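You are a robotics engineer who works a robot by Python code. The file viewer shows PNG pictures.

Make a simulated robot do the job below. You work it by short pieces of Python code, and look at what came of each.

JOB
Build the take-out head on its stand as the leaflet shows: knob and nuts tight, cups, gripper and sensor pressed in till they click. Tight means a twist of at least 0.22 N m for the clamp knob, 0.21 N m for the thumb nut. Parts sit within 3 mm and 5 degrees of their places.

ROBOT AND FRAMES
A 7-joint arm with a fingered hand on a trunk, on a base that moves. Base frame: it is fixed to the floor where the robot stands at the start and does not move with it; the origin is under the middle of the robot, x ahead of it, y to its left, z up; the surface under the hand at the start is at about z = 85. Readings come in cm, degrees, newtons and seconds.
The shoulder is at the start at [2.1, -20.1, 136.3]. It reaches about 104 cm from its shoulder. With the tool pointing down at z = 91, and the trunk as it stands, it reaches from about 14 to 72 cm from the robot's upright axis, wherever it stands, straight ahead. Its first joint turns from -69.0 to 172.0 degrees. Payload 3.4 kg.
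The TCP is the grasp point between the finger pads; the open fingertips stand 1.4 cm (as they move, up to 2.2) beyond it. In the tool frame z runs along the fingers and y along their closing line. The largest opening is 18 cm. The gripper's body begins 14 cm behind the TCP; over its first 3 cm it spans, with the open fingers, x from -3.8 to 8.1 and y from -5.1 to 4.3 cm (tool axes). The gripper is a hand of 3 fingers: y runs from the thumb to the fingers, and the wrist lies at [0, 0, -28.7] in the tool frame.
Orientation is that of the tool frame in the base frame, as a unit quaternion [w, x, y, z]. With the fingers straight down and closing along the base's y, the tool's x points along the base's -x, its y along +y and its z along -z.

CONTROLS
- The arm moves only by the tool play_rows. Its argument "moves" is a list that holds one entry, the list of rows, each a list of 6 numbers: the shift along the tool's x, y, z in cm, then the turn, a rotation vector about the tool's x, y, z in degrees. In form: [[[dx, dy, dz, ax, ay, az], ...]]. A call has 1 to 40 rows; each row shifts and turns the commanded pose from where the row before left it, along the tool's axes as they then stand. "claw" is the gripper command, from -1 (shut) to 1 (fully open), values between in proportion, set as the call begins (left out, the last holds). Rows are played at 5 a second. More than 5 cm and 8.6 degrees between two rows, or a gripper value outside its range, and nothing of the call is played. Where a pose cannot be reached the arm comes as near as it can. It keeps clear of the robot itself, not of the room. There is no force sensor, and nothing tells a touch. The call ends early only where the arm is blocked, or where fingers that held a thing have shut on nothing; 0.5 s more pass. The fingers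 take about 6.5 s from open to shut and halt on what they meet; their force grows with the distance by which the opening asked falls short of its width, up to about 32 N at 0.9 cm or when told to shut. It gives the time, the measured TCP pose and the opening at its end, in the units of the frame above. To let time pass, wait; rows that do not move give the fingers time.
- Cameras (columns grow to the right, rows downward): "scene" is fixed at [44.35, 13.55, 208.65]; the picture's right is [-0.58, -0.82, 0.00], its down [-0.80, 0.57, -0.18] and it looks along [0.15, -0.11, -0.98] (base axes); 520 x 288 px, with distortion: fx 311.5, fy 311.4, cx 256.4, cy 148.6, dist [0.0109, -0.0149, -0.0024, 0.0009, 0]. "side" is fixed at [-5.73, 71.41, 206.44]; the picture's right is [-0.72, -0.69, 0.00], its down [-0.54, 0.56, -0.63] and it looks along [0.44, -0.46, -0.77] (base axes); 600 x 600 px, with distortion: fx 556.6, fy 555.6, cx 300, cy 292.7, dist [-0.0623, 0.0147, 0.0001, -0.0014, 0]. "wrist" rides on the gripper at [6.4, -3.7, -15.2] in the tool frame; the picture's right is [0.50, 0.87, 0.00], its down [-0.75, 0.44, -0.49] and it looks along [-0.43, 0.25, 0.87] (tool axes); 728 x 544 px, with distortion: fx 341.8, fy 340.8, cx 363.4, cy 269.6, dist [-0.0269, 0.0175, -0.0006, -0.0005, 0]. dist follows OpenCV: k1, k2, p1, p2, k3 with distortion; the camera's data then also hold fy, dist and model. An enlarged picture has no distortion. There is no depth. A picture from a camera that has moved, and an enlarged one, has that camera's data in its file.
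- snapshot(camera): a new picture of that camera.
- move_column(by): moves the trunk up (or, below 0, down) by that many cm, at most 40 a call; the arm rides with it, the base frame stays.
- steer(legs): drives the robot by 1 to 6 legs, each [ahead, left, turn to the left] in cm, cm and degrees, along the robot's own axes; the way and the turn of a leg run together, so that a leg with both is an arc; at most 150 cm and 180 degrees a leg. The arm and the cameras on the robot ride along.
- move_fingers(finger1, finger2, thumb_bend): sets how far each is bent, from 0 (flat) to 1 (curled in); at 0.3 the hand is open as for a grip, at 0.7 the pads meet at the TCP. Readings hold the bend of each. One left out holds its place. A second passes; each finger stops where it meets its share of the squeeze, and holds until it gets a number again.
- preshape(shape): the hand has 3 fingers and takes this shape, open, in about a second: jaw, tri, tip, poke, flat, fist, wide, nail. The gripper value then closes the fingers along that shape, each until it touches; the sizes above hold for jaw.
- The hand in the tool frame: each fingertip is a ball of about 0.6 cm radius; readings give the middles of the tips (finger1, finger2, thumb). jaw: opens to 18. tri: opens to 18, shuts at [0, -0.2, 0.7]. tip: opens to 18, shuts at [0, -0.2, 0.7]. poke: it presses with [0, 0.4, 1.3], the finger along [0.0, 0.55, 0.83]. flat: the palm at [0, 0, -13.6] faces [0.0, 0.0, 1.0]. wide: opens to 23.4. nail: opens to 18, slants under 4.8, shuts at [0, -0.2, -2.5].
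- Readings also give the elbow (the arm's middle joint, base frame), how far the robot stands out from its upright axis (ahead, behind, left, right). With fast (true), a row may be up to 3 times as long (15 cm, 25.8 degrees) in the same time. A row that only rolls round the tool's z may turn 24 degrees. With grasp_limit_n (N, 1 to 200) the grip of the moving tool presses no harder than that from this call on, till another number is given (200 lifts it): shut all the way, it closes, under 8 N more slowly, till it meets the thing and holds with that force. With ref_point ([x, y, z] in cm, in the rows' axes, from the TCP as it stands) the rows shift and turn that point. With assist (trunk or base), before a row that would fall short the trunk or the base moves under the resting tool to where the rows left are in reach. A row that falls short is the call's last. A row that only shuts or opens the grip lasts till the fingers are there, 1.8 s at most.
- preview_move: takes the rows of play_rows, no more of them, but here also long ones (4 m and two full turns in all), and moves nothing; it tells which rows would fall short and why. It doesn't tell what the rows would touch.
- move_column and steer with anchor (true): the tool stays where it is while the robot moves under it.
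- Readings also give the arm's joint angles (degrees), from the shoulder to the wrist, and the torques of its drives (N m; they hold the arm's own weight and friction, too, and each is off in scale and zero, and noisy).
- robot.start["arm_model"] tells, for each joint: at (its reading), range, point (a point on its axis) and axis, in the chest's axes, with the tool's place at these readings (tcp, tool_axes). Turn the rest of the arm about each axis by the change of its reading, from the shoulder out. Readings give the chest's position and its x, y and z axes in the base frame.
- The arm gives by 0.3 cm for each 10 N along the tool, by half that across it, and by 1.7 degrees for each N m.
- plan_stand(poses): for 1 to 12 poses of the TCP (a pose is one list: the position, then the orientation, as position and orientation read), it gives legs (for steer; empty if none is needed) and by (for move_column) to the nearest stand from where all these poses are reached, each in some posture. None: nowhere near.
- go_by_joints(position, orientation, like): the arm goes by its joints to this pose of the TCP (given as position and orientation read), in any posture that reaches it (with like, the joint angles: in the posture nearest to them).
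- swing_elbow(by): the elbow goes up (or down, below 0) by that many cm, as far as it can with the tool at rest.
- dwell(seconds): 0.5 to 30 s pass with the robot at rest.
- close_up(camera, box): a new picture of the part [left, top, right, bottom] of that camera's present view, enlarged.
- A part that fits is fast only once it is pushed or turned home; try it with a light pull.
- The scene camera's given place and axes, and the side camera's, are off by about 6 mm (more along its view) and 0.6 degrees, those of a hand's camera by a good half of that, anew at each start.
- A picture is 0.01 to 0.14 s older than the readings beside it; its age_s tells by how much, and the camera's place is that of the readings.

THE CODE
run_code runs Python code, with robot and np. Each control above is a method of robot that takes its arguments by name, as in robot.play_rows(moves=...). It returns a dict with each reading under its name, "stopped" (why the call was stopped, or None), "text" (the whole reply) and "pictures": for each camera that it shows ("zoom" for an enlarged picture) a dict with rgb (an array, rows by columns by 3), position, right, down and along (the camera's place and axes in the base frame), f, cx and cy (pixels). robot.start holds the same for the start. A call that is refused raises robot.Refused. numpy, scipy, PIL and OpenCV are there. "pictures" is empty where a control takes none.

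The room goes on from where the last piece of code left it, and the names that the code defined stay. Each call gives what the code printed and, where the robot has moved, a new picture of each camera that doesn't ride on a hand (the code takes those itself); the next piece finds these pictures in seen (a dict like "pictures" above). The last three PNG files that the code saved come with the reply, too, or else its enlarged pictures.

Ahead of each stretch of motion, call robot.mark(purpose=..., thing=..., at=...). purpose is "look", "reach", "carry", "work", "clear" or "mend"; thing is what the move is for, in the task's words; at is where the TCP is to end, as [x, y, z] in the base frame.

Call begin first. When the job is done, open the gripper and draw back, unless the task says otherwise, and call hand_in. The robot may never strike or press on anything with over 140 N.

Request:
begin()

```text
The code runs in /workdir/runs/start0.
time: 0.0
position: [35.0, -53.33, 118.37]
orientation: [0.0, 0.0, 1.0, 0.0]
width: 18.0
shape: jaw
bend: [0.3, 0.3, 0.3]
fingertips: [[8.29, 4.77, 0.66], [-8.3, 4.83, 0.66], [0.06, -9.59, 0.73]]
joint angles: [38.5, 106.9, -29.3, 122.2, 106.3, -91.6, -67.1]
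joint torques: [6.05, 21.6, 6.48, -1.81, -0.94, -0.02, 0.0]
elbow: [-1.76, -57.5, 145.67]
trunk travel left (down, up): [-46.8, 7.4]
robot x, y, heading: [0.02, -0.0, 0.3]
stands out: [44.1, 25.7, 23.8, 66.0]
chest position: [0.2, -0.85, 136.22]
chest axes: [[1.0, 0.0, -0.0039], [0.0, 1.0, 0.0062], [0.0039, -0.0062, 1.0]]
at 0 s; pictures: scene, side
```

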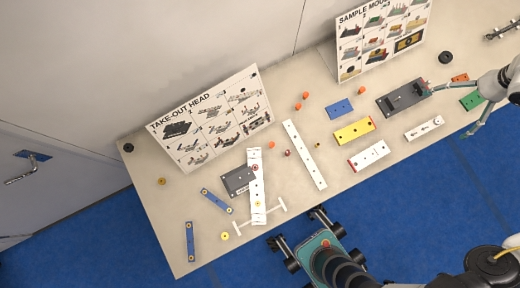

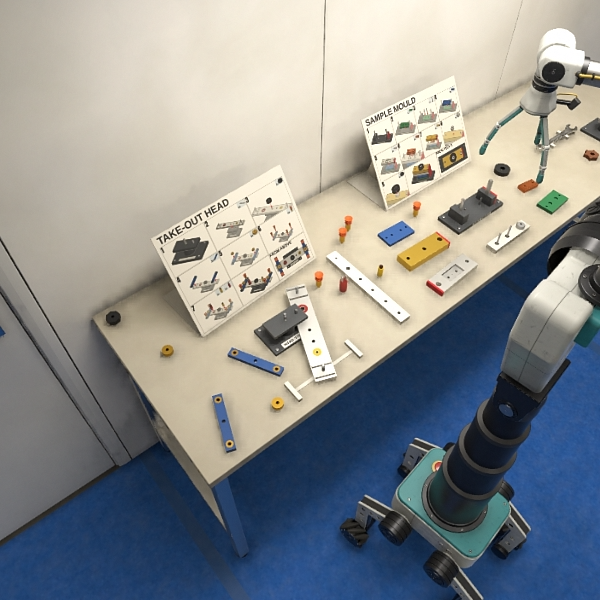

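```python
from PIL import Image
import cv2
def sv(p,name,scale=1):
    im=Image.fromarray(p['rgb'])
    if scale!=1: im=im.resize((int(im.width*scale),int(im.height*scale)),Image.LANCZOS)
    im.save(name)
r=robot.close_up(camera='side',box=[145,160,325,340]); z=r['pictures']['zoom']; print(z['rgb'].shape, {k:v for k,v in z.items() if k!='rgb'}); sv(z,'a.png')
r=robot.close_up(camera='scene',box=[140,55,280,180]); z=r['pictures']['zoom']; print(z['rgb'].shape); sv(z,'b.png')
print(robot.start['arm_model'])
print(robot.start.keys())
```

```text
(600, 600, 3) {'position': array([ -5.73,  71.41, 206.44]), 'right': array([-0.7194, -0.6946,  0.    ]), 'down': array([-0.5376,  0.5567, -0.6333]), 'along': array([ 0.4399, -0.4556, -0.7739]), 'f': 1838.8, 'cx': 516.3, 'cy': 442.6, 'age_s': 0.084}
(289, 520, 3)
{'at': [38.49, 106.92, -29.3, 122.2, 106.29, -91.56, -67.1], 'range': [[-66.0, 170.0], [-23.0, 147.0], [-147.0, 147.0], [2.0, 144.0], [-164.0, 164.0], [-115.0, 115.0], [-172.0, 172.0]], 'point': [[1.86, -11.76, 0.13], [1.86, -19.25, 0.18], [-0.23, -30.28, 2.88], [-1.99, -56.46, 9.74], [9.65, -54.87, 10.98], [34.47, -51.58, 11.7], [34.49, -51.64, 6.2]], 'axis': [[0.0, -1.0, 0.0062], [-0.7821, -0.0039, -0.6231], [-0.1814, -0.9553, 0.2336], [-0.1372, 0.2598, 0.9559], [0.9207, 0.3895, 0.0263], [0.3893, -0.921, 0.0128], [0.0041, -0.0121, -0.9999]], 'slides': [False, False, False, False, False, False, False], 'tcp': [34.58, -51.92, -17.02], 'tool_axes': [[-1.0, -0.0002, -0.0041], [-0.0002, 0.9999, -0.0121], [0.0041, -0.0121, -0.9999]]}
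dict_keys(['stopped', 'text', 'time', 'position', 'orientation', 'width', 'shape', 'bend', 'fingertips', 'joint angles', 'joint torques', 'elbow', 'trunk travel left (down, up)', 'robot x, y, heading', 'stands out', 'chest position', 'chest axes', 'pictures', 'arm_model'])
at 0 s; pictures: a.png, b.png
```

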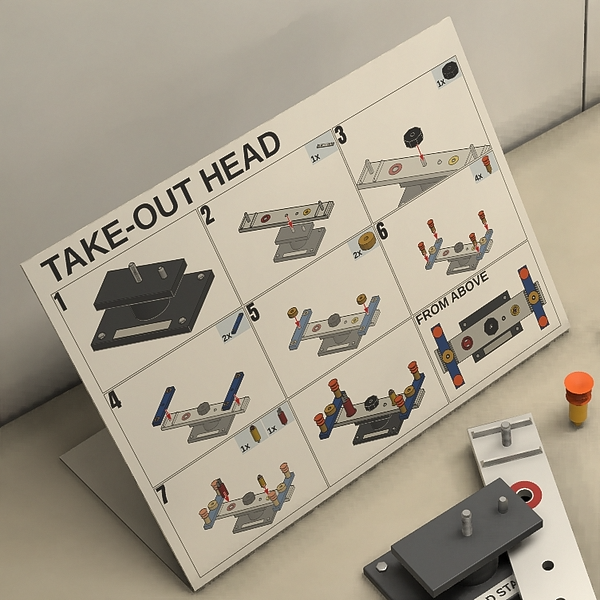

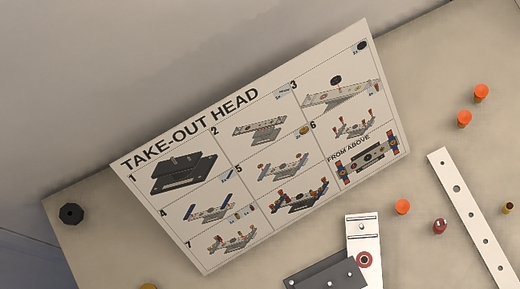

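```python
def cu(cam,box,name=None,scale=1):
    r=robot.close_up(camera=cam,box=list(box)); z=r['pictures']['zoom']
    if name: sv(z,name,scale)
    return z
cu('side',[200,175,300,275],'a.png',1.6)
cu('side',[155,210,255,310],'b.png',1.6)
cu('side',[225,215,325,315],'c.png',1.6)
```

```text
at 0 s; pictures: a.png, b.png, c.png
```

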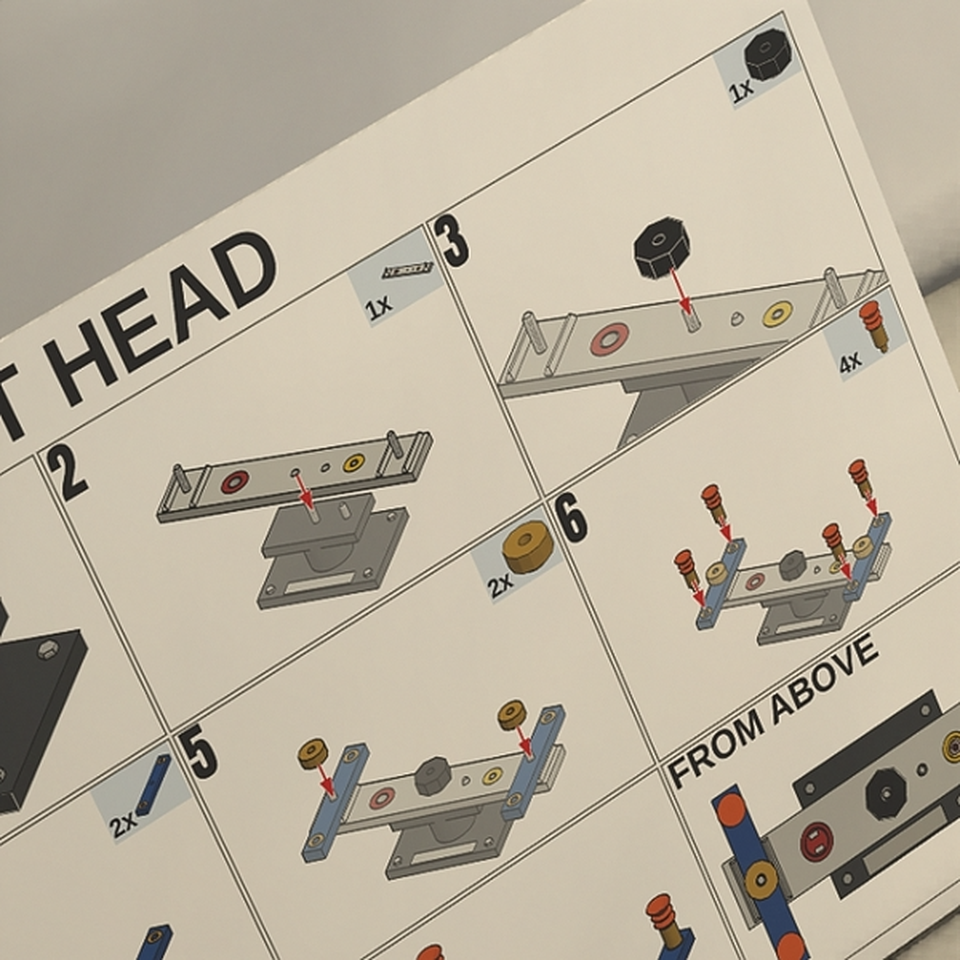

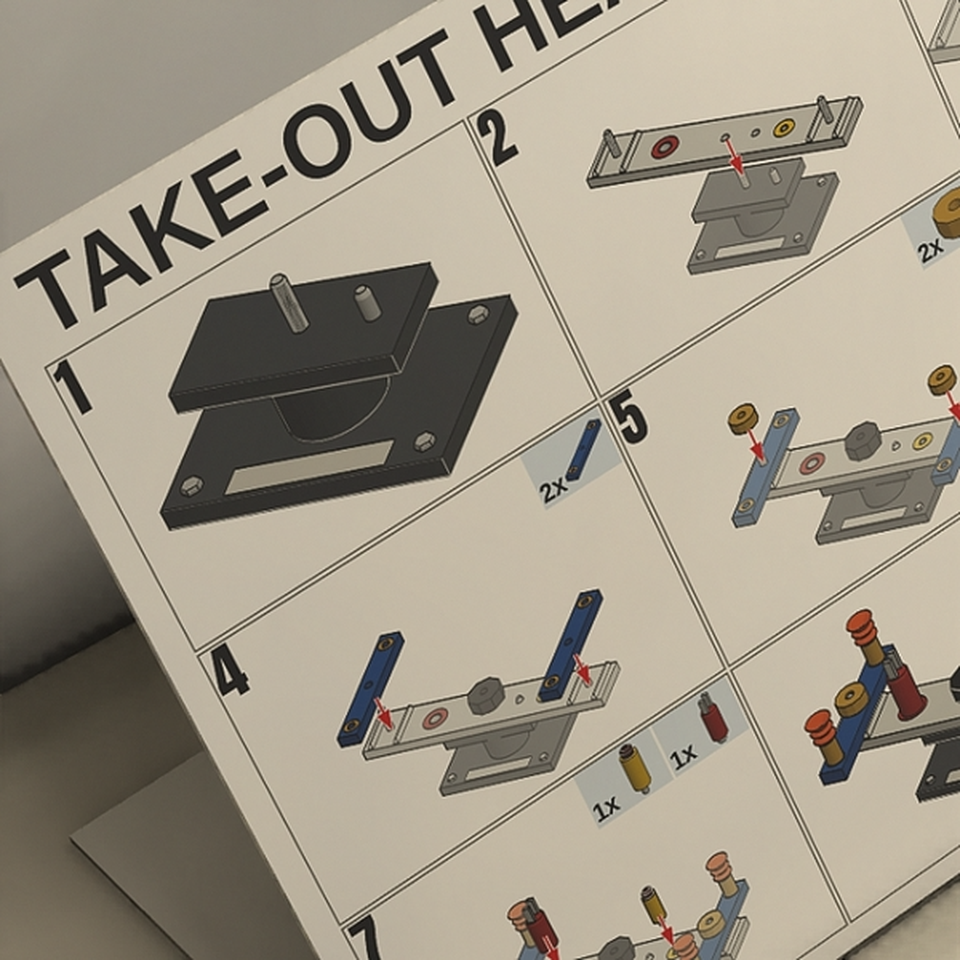

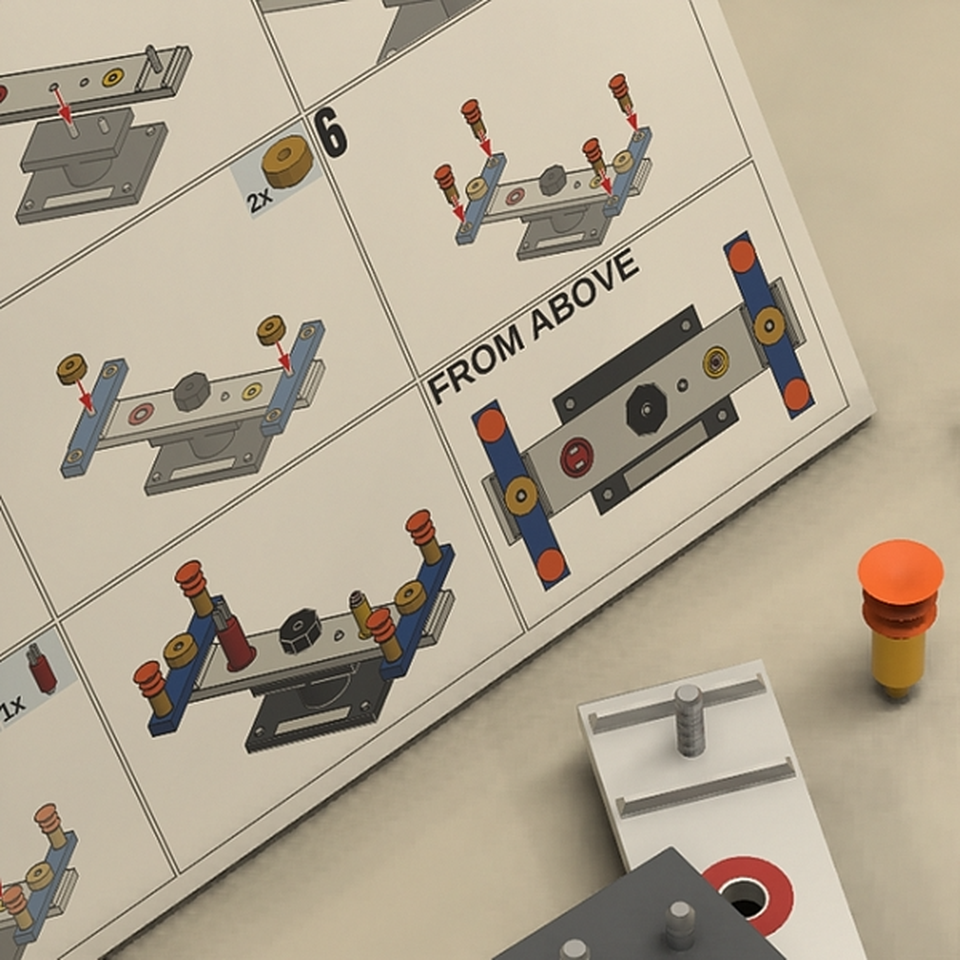

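```python
cu('side',[80,190,420,490],'a.png',1.8)
cu('scene',[110,80,400,285],'b.png',2.2)
cu('side',[370,100,600,330],'c.png',1.6)
```

```text
at 0 s; pictures: a.png, b.png, c.png
```

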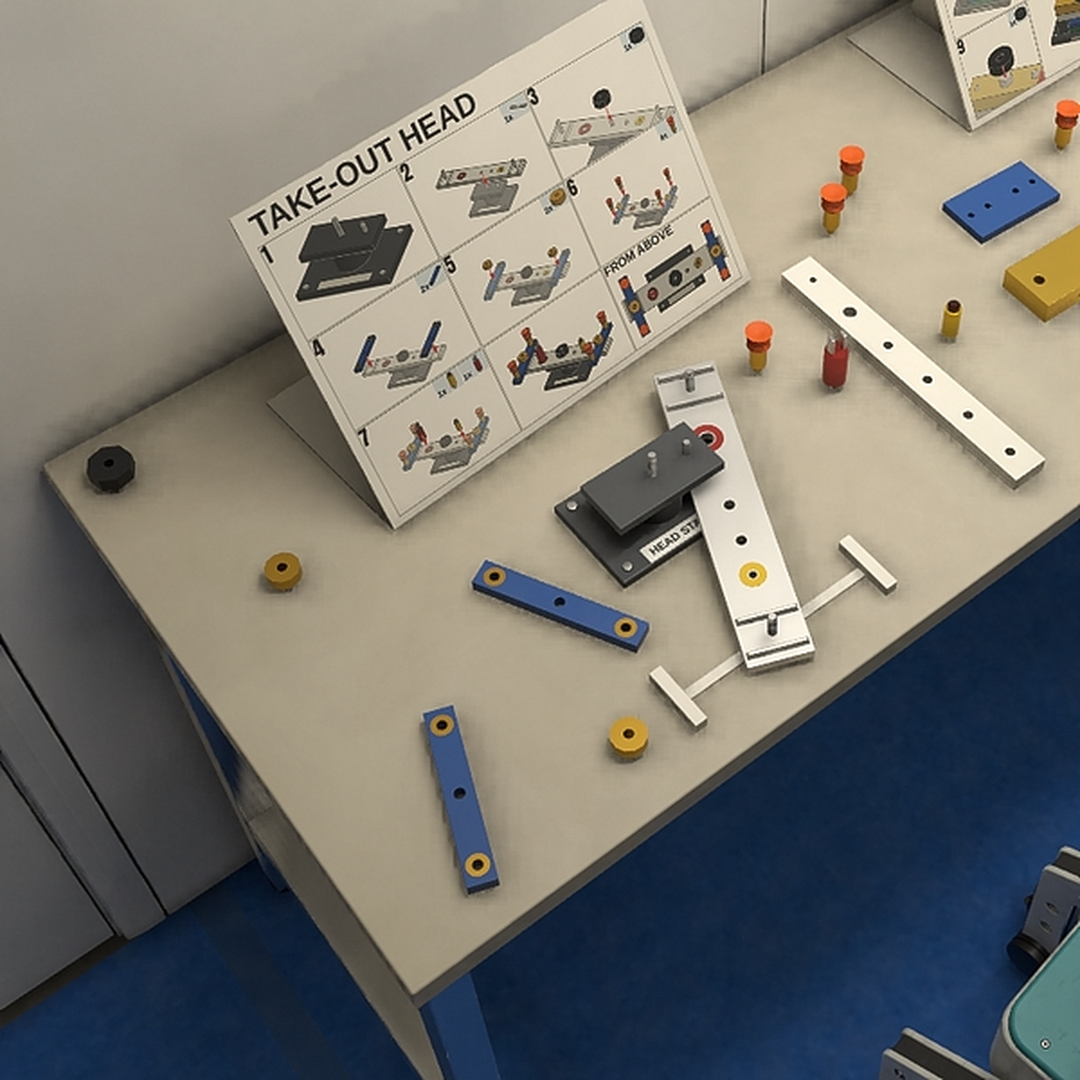

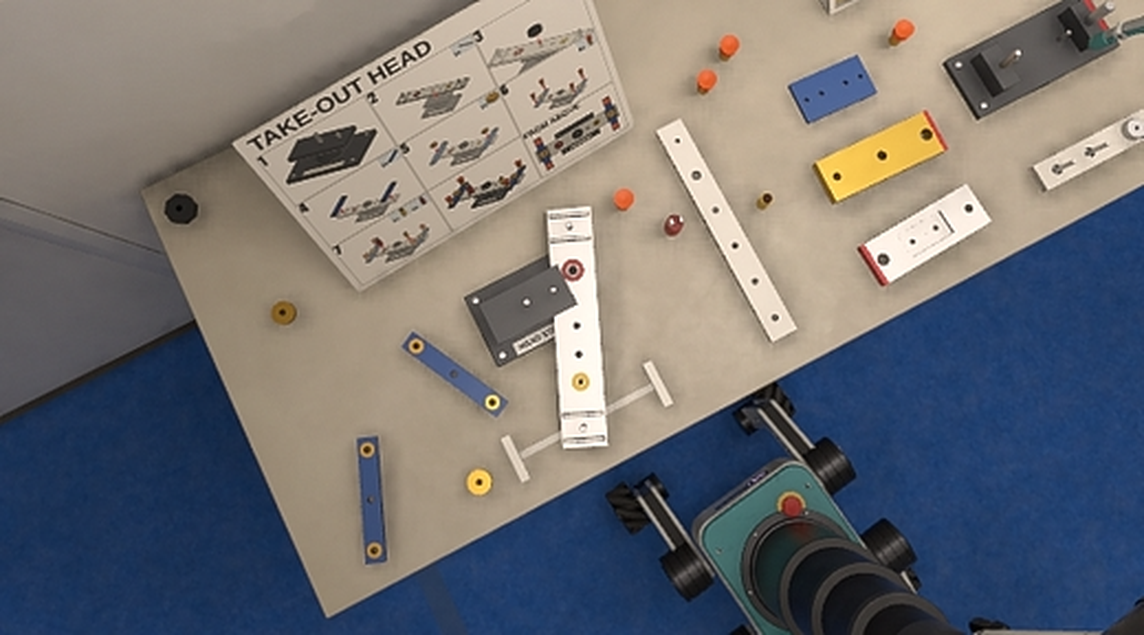

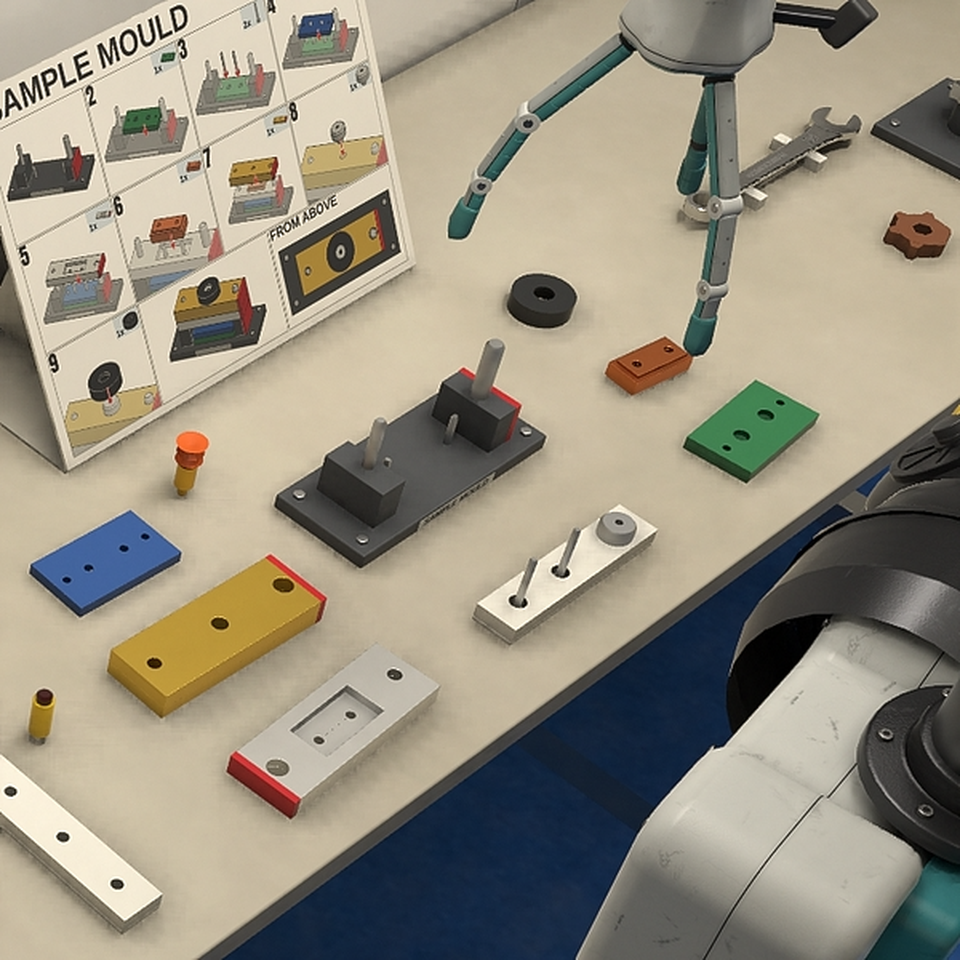

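```python
Z={}
Z['s1']=cu('side',[245,280,355,390],'a.png',1.8)
Z['c1']=cu('scene',[170,140,332,230],'b.png',2.4)
Z['c2']=cu('scene',[205,143,292,191],'c.png',2.4)
for k in Z: print(k,Z[k]['rgb'].shape,Z[k]['f'],Z[k]['cx'],Z[k]['cy'])
```

```text
s1 (600, 600, 3) 3021.9 299.7 69.2
c1 (289, 520, 3) 998.0 277.4 27.5
c2 (289, 520, 3) 1861.3 307.2 34.2
at 0 s; pictures: a.png, b.png, c.png
```

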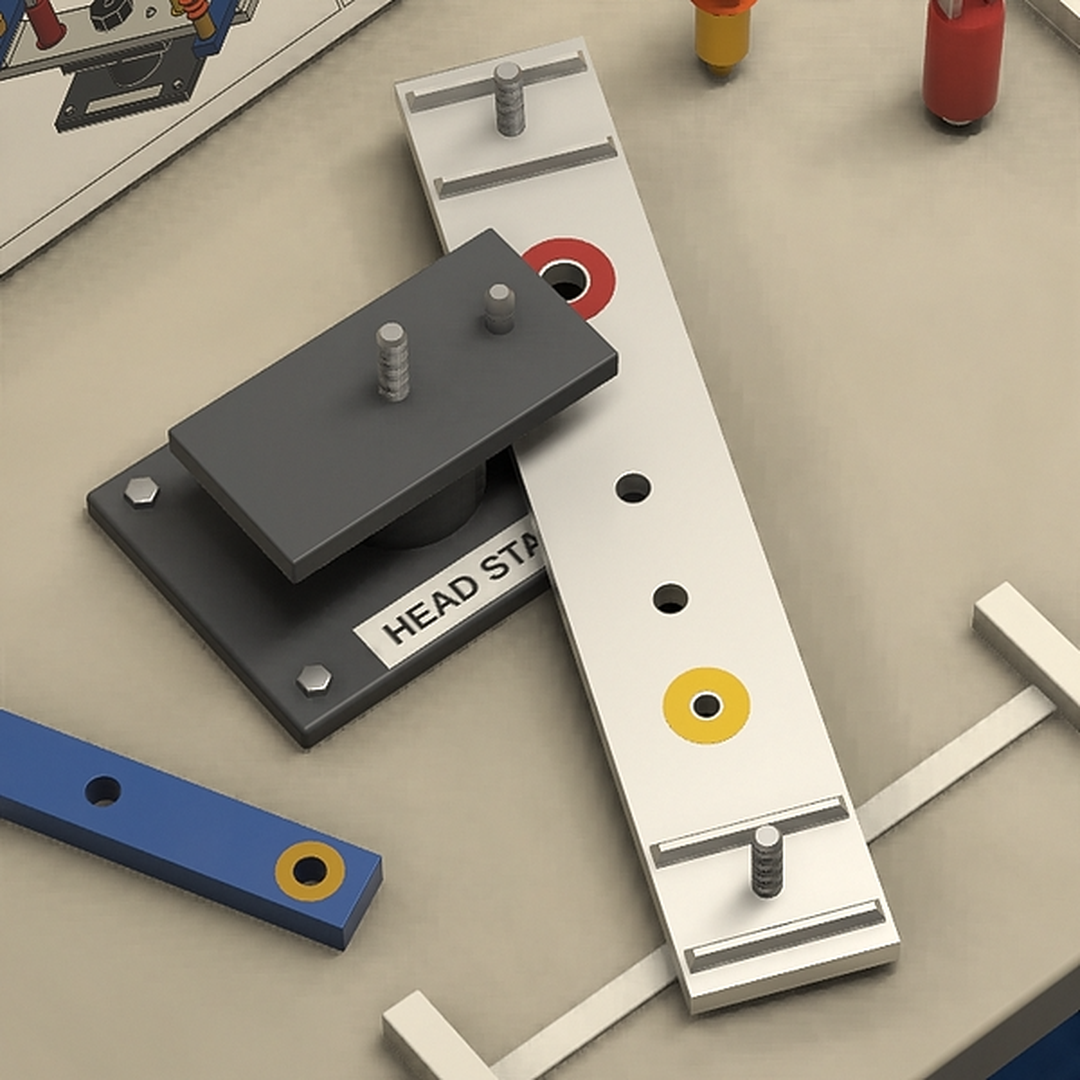

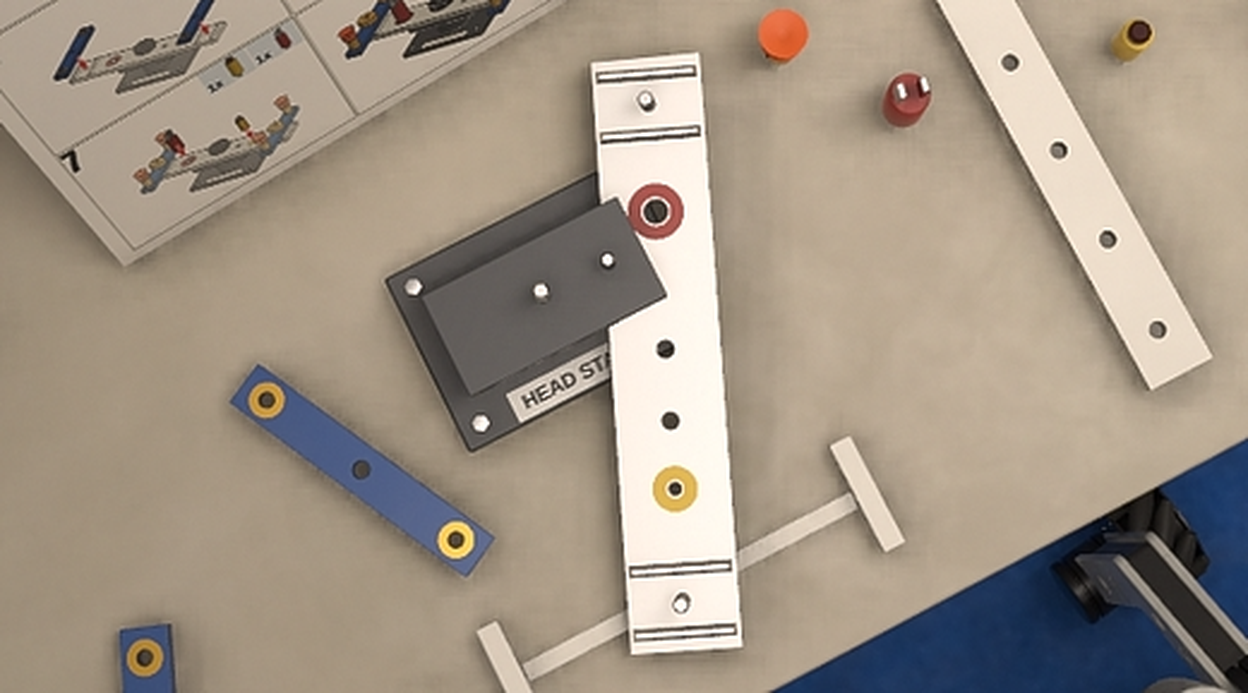

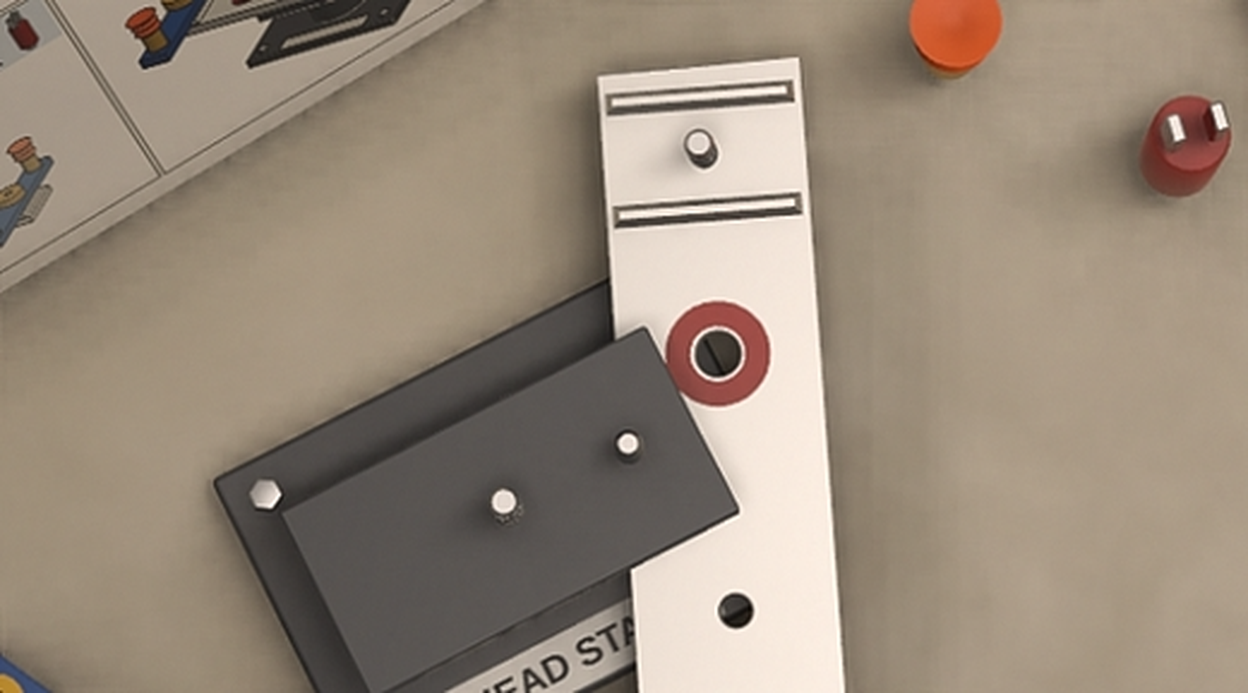

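```python
from scipy.spatial.transform import Rotation as Rot
from scipy.optimize import least_squares
np.set_printoptions(precision=2,suppress=True,linewidth=160)
def ray(z,u,v,s=1):
    u=(u+0.5)/s-0.5; v=(v+0.5)/s-0.5
    d=np.array(z['right'])*(u-z['cx'])/z['f']+np.array(z['down'])*(v-z['cy'])/z['f']+np.array(z['along'])
    return np.array(z['position'],float),d/np.linalg.norm(d)
def onz(r,h):
    o,d=r; return o+d*(h-o[2])/d[2]
def tri(*rays):
    A=np.zeros((3,3));b=np.zeros(3)
    for o,d in rays:
        M=np.eye(3)-np.outer(d,d);A+=M;b+=M@o
    p=np.linalg.solve(A,b)
    return p,[float(np.linalg.norm(np.cross(p-o,d))) for o,d in rays]
pts={'stud_top':((390,331),(540.5,290)),'pin_top':((498,292),(607.5,259.5)),'red':((564,280),(655.5,211)),'hc':((632,487),(665,348.5)),'hp':((670,598),(670,420.5)),'yel':((706,705),(675,488.5)),
'sA':((507,71),(644.5,98.5)),'sB':((768,835),(681,601.5)),'bolt1':((141,490),(413,286)),'bolt2':((313,677),(481,423)),
'tp1':((491,228),(617,198)),'tp2':((618,355),(666,295)),'tp3':((294,566),(471,394)),'tp4':((169,432),(423,296)),
'b1':((395,83),(591,63)),'b2':((583,37),(699,54)),'b3':((900,943),(742,646)),'b4':((692,996),(631,654)),'armc':((103,791),(361,469)),'arme':((309,871),(455.5,540))}
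for k,(a,b) in pts.items():
    p,e=tri(ray(Z['s1'],*a,1.8),ray(Z['c1'],*b,2.4)); print(k,p,np.round(e,2))
Z['s2']=cu('side',[300,200,430,330],'a.png',1.8)
Z['c3']=cu('scene',[245,80,398,165],'b.png',2.4)
Z['s3']=cu('side',[90,295,300,505],'c.png',1.8)
```

```text
stud_top [56.4  12.55 93.48] [0.09 0.09]
pin_top [55.87  9.05 92.34] [0.11 0.11]
red [56.83  5.52 88.72] [0.1 0.1]
hc [50.93  9.08 88.34] [0.08 0.08]
hp [47.86 10.91 88.18] [0.05 0.05]
yel [44.99 12.63 88.02] [0.04 0.04]
sA [61.46  2.94 91.55] [0.13 0.13]
sB [40.38 15.48 90.16] [0.02 0.02]
bolt1 [60.97 17.65 87.06] [0.08 0.08]
bolt2 [53.28 18.72 87.23] [0.08 0.08]
tp1 [58.24  6.87 91.  ] [0.13 0.13]
tp2 [52.88  7.62 90.98] [0.07 0.07]
tp3 [54.45 18.16 90.57] [0.04 0.04]
tp4 [59.81 17.42 90.58] [0.1 0.1]
b1 [64.92  3.88 88.95] [0.15 0.15]
b2 [62.09 -0.82 89.28] [0.17 0.17]
b3 [36.83 14.32 87.68] [0.01 0.01]
b4 [39.64 18.99 87.48] [0.03 0.03]
armc [54.84 24.88 87.01] [0.01 0.01]
arme [49.21 22.97 87.23] [0. 0.]
at 0 s; pictures: a.png, b.png, c.png
```

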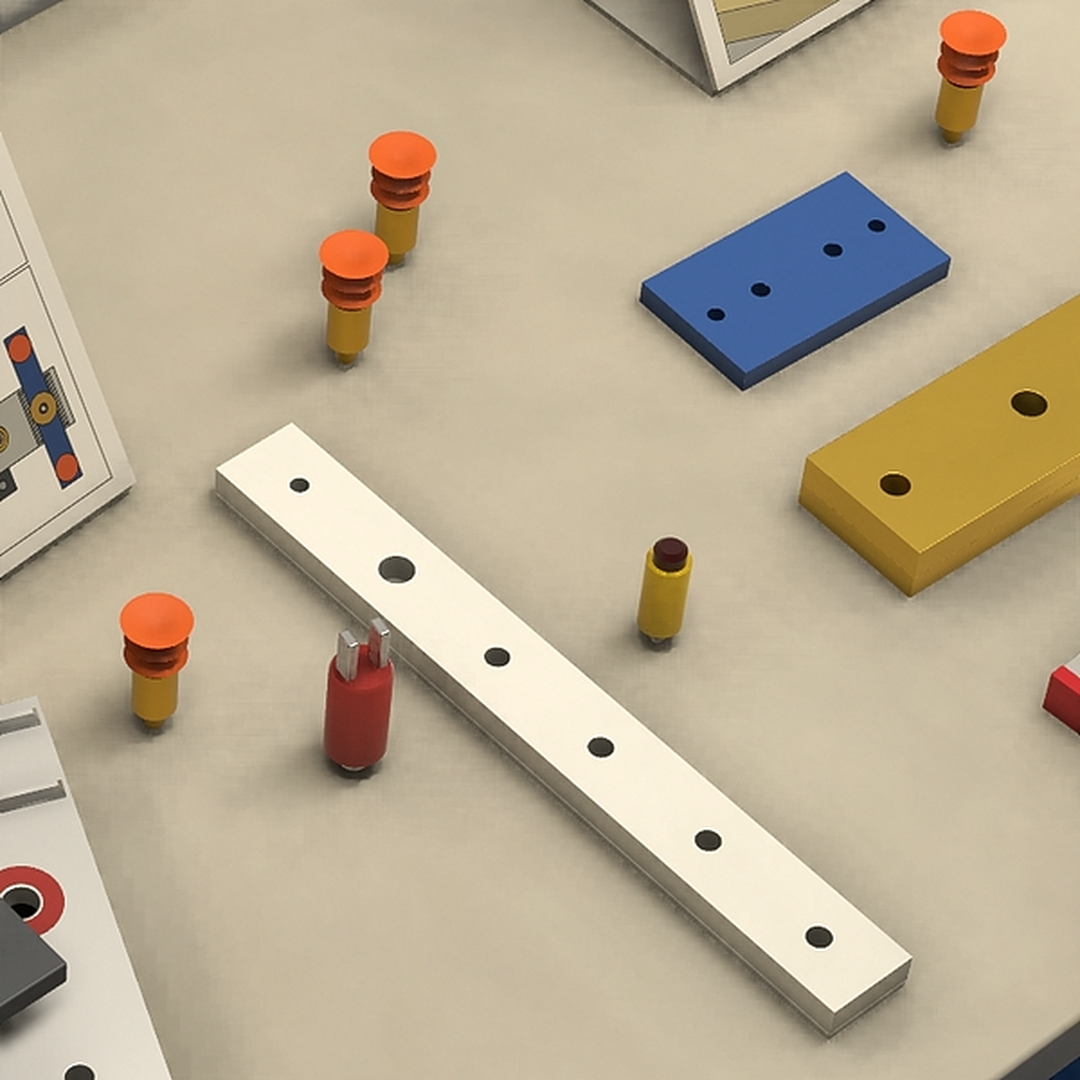

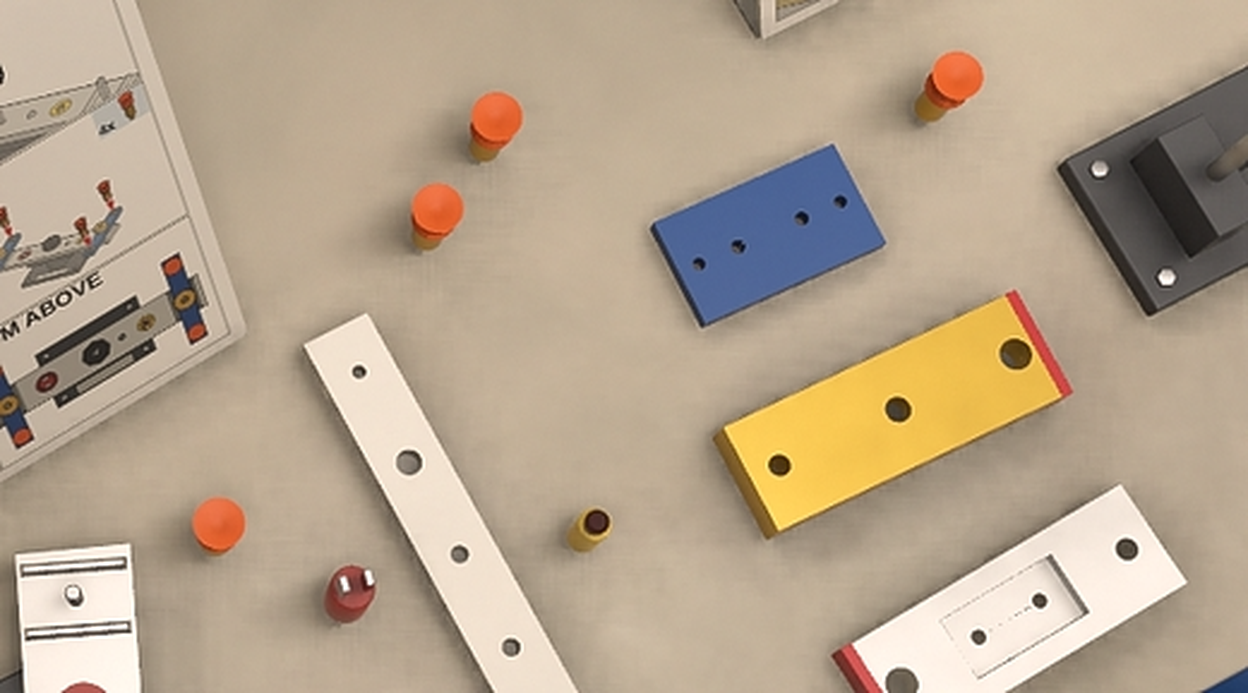

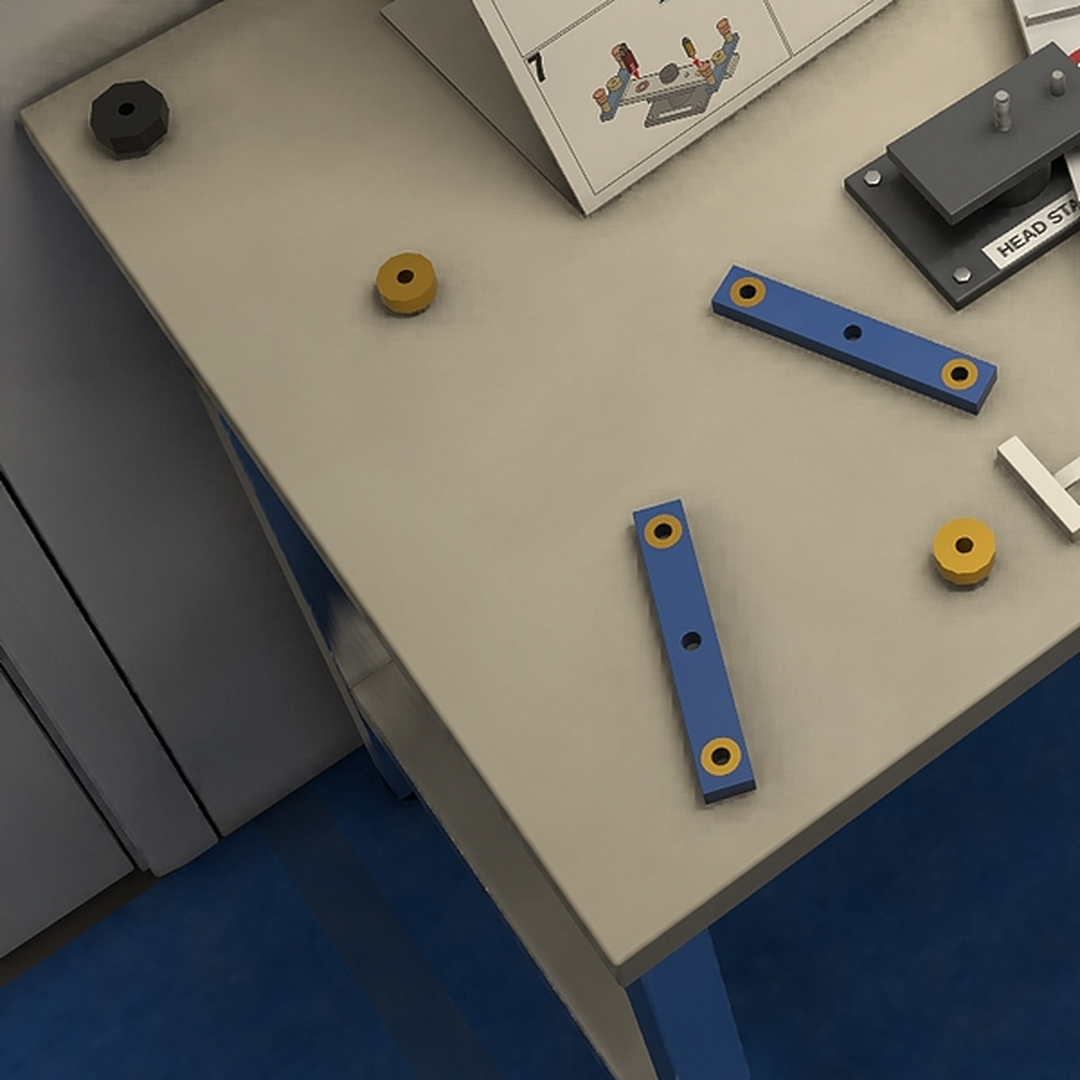

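```python
Z['c4']=cu('scene',[60,130,330,282],'a.png',2.4)
r=robot.snapshot(camera='wrist'); Z['w0']=r['pictures']['wrist']; sv(Z['w0'],'b.png',1.5); print({k:v for k,v in Z['w0'].items() if k!='rgb'})
Z['c5']=cu('scene',[370,50,520,145],'c.png',2.4)
print(r['text'])
print({k:v for k,v in robot.start['pictures']['side'].items() if k!='rgb'})
print({k:v for k,v in robot.start['pictures']['scene'].items() if k!='rgb'})
```

```text
{'position': array([ 28.35, -57.12, 133.51]), 'right': array([-0.5 ,  0.87,  0.  ]), 'down': array([0.75, 0.44, 0.49]), 'along': array([ 0.42,  0.25, -0.87]), 'f': 341.8, 'cx': 363.4, 'cy': 269.6, 'fy': 340.8, 'dist': array([-0.03,  0.02, -0.  , -0.  ,  0.  ]), 'model': 'radial', 'age_s': 0.043}
taken
{'position': array([ -5.73,  71.41, 206.44]), 'right': array([-0.72, -0.69,  0.  ]), 'down': array([-0.54,  0.56, -0.63]), 'along': array([ 0.44, -0.46, -0.77]), 'f': 556.6, 'cx': 300.0, 'cy': 292.7, 'fy': 555.6, 'dist': array([-0.06,  0.01,  0.  , -0.  ,  0.  ]), 'model': 'radial', 'age_s': 0.084}
{'position': array([ 44.35,  13.55, 208.65]), 'right': array([-0.58, -0.82,  0.  ]), 'down': array([-0.8 ,  0.57, -0.18]), 'along': array([ 0.15, -0.11, -0.98]), 'f': 311.5, 'cx': 256.4, 'cy': 148.6, 'fy': 311.4, 'dist': array([ 0.01, -0.01, -0.  ,  0.  ,  0.  ]), 'model': 'radial', 'age_s': 0.068}
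at 0 s; pictures: a.png, b.png, c.png
```

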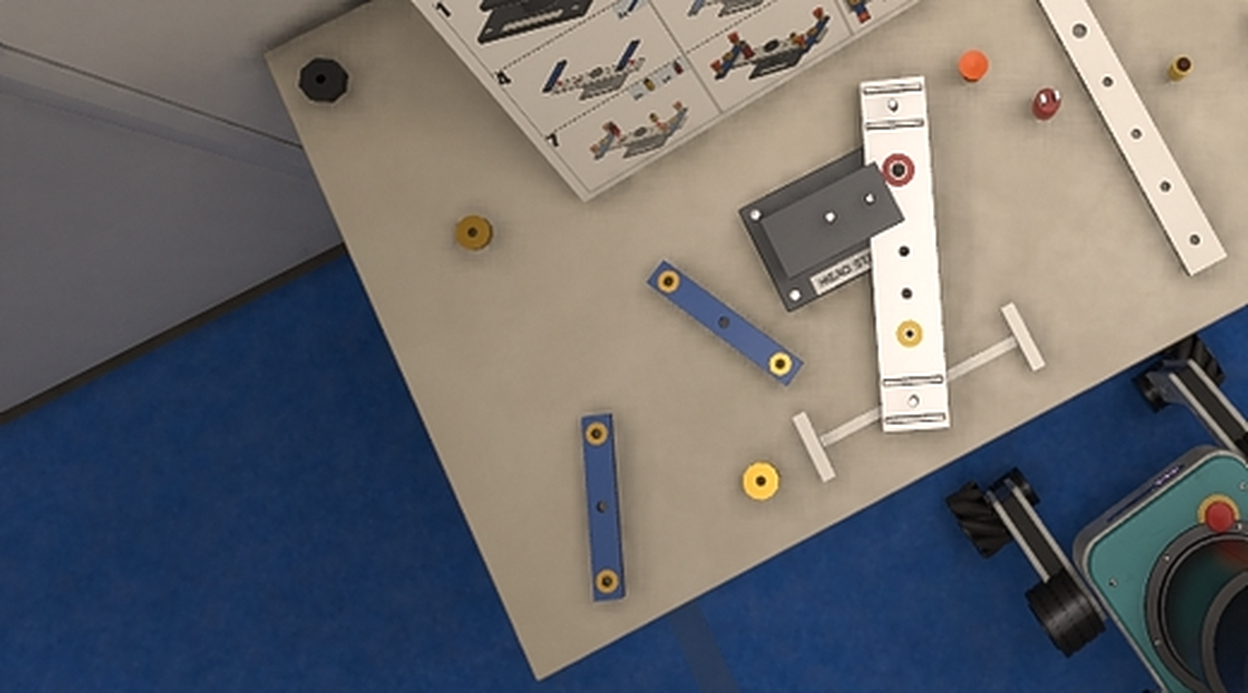

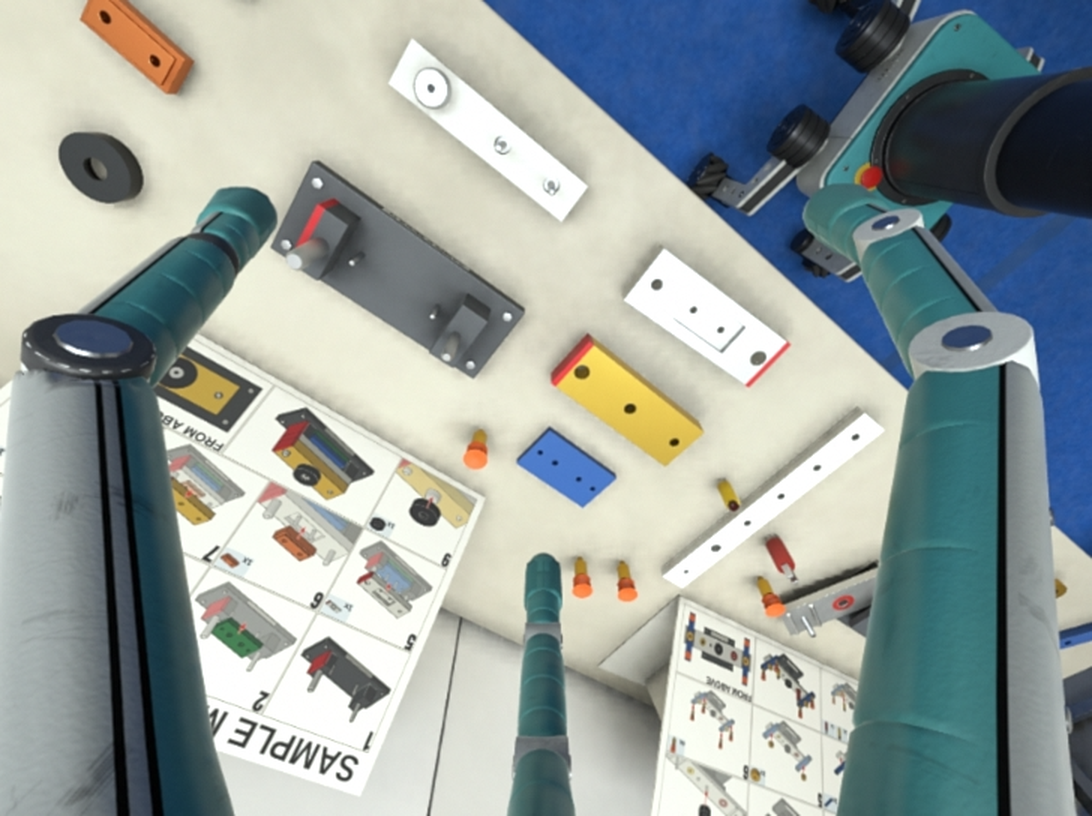

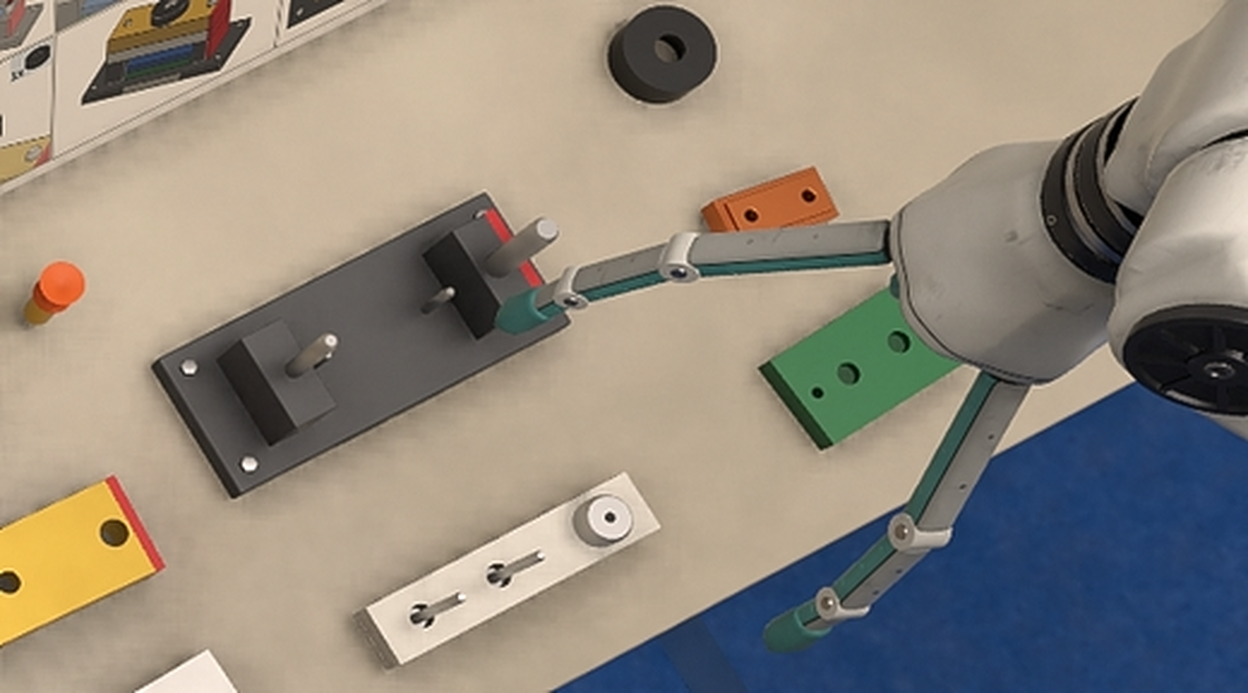

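```python
OBS=[]  # (picture key, point name, u, v) in the picture's native pixels
def ob(k,s,d):
    for n,(u,v) in d.items(): OBS.append((k,n,(u+.5)/s-.5,(v+.5)/s-.5))
ob('s1',1.8,{k:v[0] for k,v in pts.items()}); ob('c1',2.4,{k:v[1] for k,v in pts.items()})
ob('s2',1.8,dict(cup1=(157,620),cup2=(353.5,254.5),cup3=(402,155),cup4=(972.5,34),sens=(671,549),jaw1=(346,636),jaw2=(379,625),r1=(299,485),r2=(396,569),r3=(497,657),r4=(600.5,747),r5=(708,840),r6=(819,937),m1=(716,314.5),m2=(761,289.5),m3=(833,250),m4=(876.5,225.5),y1=(895,484.5),y2=(1029,403.5),lfR=(134,483)))
ob('c3',2.4,dict(cup1=(218.5,523),cup2=(437,209),cup3=(496.5,117),cup4=(958,76),sens=(597,521),jaw1=(344,583),jaw2=(370,577),r1=(359,371.5),r2=(409,462),r3=(459.5,554),r4=(511,647.5),m1=(698.5,263.5),m2=(738,246),m3=(801,218),m4=(840,201),y1=(779,464.5),y2=(898,409),y3=(1015.5,353.5),lfR=(246,334)))
ob('c1',2.4,dict(r3=(1010,62),r4=(1058.5,150),r5=(1107.5,239),r6=(1157.5,329.5),armd=(266.5,400)))
ob('s3',1.8,dict(knob=(126,109),nut1=(405,276.5),nut2=(964,545),armd=(747,291.5),armc=(852,332),arme=(959.5,373.5),brm1=(663,531),brmc=(691,641),brm2=(721,756.5),tc1=(19,108),tc2=(617,965),lfL=(586,213)))
ob('c4',2.4,dict(knob=(320,78.5),nut1=(472,232),nut2=(760.5,481),armd=(668,281),armc=(724,322),arme=(780,364),brm1=(596,433.5),brmc=(601,506.5),brm2=(606,581),tc1=(264,52),tc2=(538,680),lfL=(584,201)))
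ob('w0',1.5,dict(y1=(674,442),y2=(629.5,408.5),y3=(582,372),m1=(593,488.5),m2=(578.5,479),m3=(555,463),m4=(539,452.5),r6=(855.5,437),r5=(817,467.5),r4=(781,496),r3=(748,523),r2=(716,548),r1=(686,571.5),cup4=(475.5,459)))
def ray2(z,u,v):
    x=(u-z['cx'])/z['f']; y=(v-z['cy'])/z.get('fy',z['f'])
    if 'dist' in z:
        x,y=cv2.undistortPoints(np.array([[[x,y]]],float),np.eye(3),np.array(z['dist'],float))[0,0]
    return x,y
def rayk(k,u,v):
    z=Z[k]; x,y=ray2(z,u,v); d=z['right']*x+z['down']*y+z['along']; return np.array(z['position']),d/np.linalg.norm(d)
names=sorted(set(o[1] for o in OBS)); P={}
for n in names:
    rs=[rayk(k,u,v) for k,m,u,v in OBS if m==n]
    P[n],e=tri(*rs); print(n,P[n],np.round(e,2))
s0=robot.start['pictures']
Z['s0']=s0['side'];Z['c0']=s0['scene']
for n,a,b in [('lfTL',(152,238),(145,125)),('lfTR',(281,165),(256,63)),('mTL',(360,115),(336,17)),('mBL',(388,210),(339,84))]:
    print(n,tri(rayk('s0',*a),rayk('c0',*b)))
```

```text
armc [54.86 24.89 87.03] [0.02 0.03 0.03 0.01]
armd [60.48 26.87 86.93] [0.05 0.03 0.02]
arme [49.21 22.96 87.25] [0.02 0.01 0.02 0.02]
b1 [64.92  3.88 88.95] [0.15 0.15]
b2 [62.09 -0.82 89.28] [0.17 0.17]
b3 [36.83 14.32 87.68] [0.01 0.01]
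b4 [39.64 18.99 87.48] [0.03 0.03]
bolt1 [60.97 17.65 87.06] [0.08 0.08]
bolt2 [53.28 18.72 87.23] [0.08 0.08]
brm1 [53.36 38.72 86.93] [0.09 0.09]
brm2 [42.92 44.39 87.02] [0.19 0.19]
brmc [48.14 41.56 86.93] [0.14 0.14]
cup1 [60.2  -4.57 91.57] [0.16 0.16]
cup2 [ 66.65 -22.    91.83] [0.28 0.28]
cup3 [ 68.73 -27.08  91.86] [0.31 0.31]
cup4 [ 58.04 -47.65  90.77] [0.52 0.7  0.37]
hc [50.93  9.08 88.34] [0.08 0.08]
hp [47.86 10.91 88.18] [0.05 0.05]
jaw1 [54.38 -7.39 93.09] [0.2 0.2]
jaw2 [53.93 -8.53 93.06] [0.21 0.21]
knob [92.83 42.07 86.87] [0.04 0.04]
lfL [70.59 29.13 86.07] [0.03 0.03]
lfR [ 67.87 -11.98  86.77] [0.24 0.24]
m1 [ 58.17 -33.06  86.36] [0.43 0.56 0.27]
m2 [ 57.78 -35.25  86.37] [0.43 0.6  0.3 ]
m3 [ 57.13 -38.75  86.4 ] [0.43 0.63 0.33]
m4 [ 56.77 -40.97  86.35] [0.45 0.7  0.38]
nut1 [73.71 38.31 86.85] [0.01 0.01]
nut2 [42.25 29.56 87.64] [0.08 0.08]
pin_top [55.87  9.05 92.34] [0.11 0.11]
r1 [ 63.31 -15.66  86.92] [0.33 0.43 0.2 ]
r2 [ 58.18 -14.96  86.95] [0.36 0.42 0.19]
r3 [ 52.93 -14.2   86.99] [0.43 0.3  0.28 0.28]
r4 [ 47.82 -13.53  86.93] [0.48 0.33 0.31 0.31]
r5 [ 42.8  -12.91  86.93] [0.41 0.43 0.22]
r6 [ 37.66 -12.21  86.94] [0.42 0.44 0.24]
red [56.83  5.52 88.72] [0.1 0.1]
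sA [61.46  2.94 91.55] [0.13 0.13]
sB [40.38 15.48 90.16] [0.02 0.02]
sens [ 50.04 -19.2   91.27] [0.2 0.2]
stud_top [56.4  12.55 93.48] [0.09 0.09]
tc1 [98.73 45.48 84.72] [0.13 0.13]
tc2 [39.6  53.52 85.58] [0.23 0.23]
tp1 [58.24  6.87 91.  ] [0.13 0.13]
tp2 [52.88  7.62 90.98] [0.07 0.07]
tp3 [54.45 18.16 90.57] [0.04 0.04]
tp4 [59.81 17.42 90.58] [0.1 0.1]
y1 [ 47.68 -29.58  87.68] [0.44 0.57 0.28]
y2 [ 46.58 -36.08  87.7 ] [0.47 0.66 0.33]
y3 [ 45.27 -42.6   87.44] [0.47 0.47]
yel [44.99 12.63 88.02] [0.04 0.04]
lfTL (array([ 86.  ,  27.93, 111.29]), [0.08122418043010737, 0.08122418043009712])
lfTR (array([ 82.91, -13.29, 111.66]), [0.23174750299127728, 0.2317475029912788])
mTL (array([ 79.7 , -42.95, 115.07]), [0.5365102685499901, 0.5365102685499945])
mBL (array([ 65.23, -42.44,  87.47]), [0.23601316031323377, 0.23601316031323413])
at 0 s; pictures: none, as the robot has not moved
```

```python
Z['s4']=cu('side',[0,280,300,580],'a.png',1.8)
Z['s5']=cu('side',[440,20,600,180],'b.png',1.8)
Z['c6']=cu('scene',[0,0,360,200],'c.png',2.4)
```

```text
at 0 s; pictures: a.png, b.png, c.png
```

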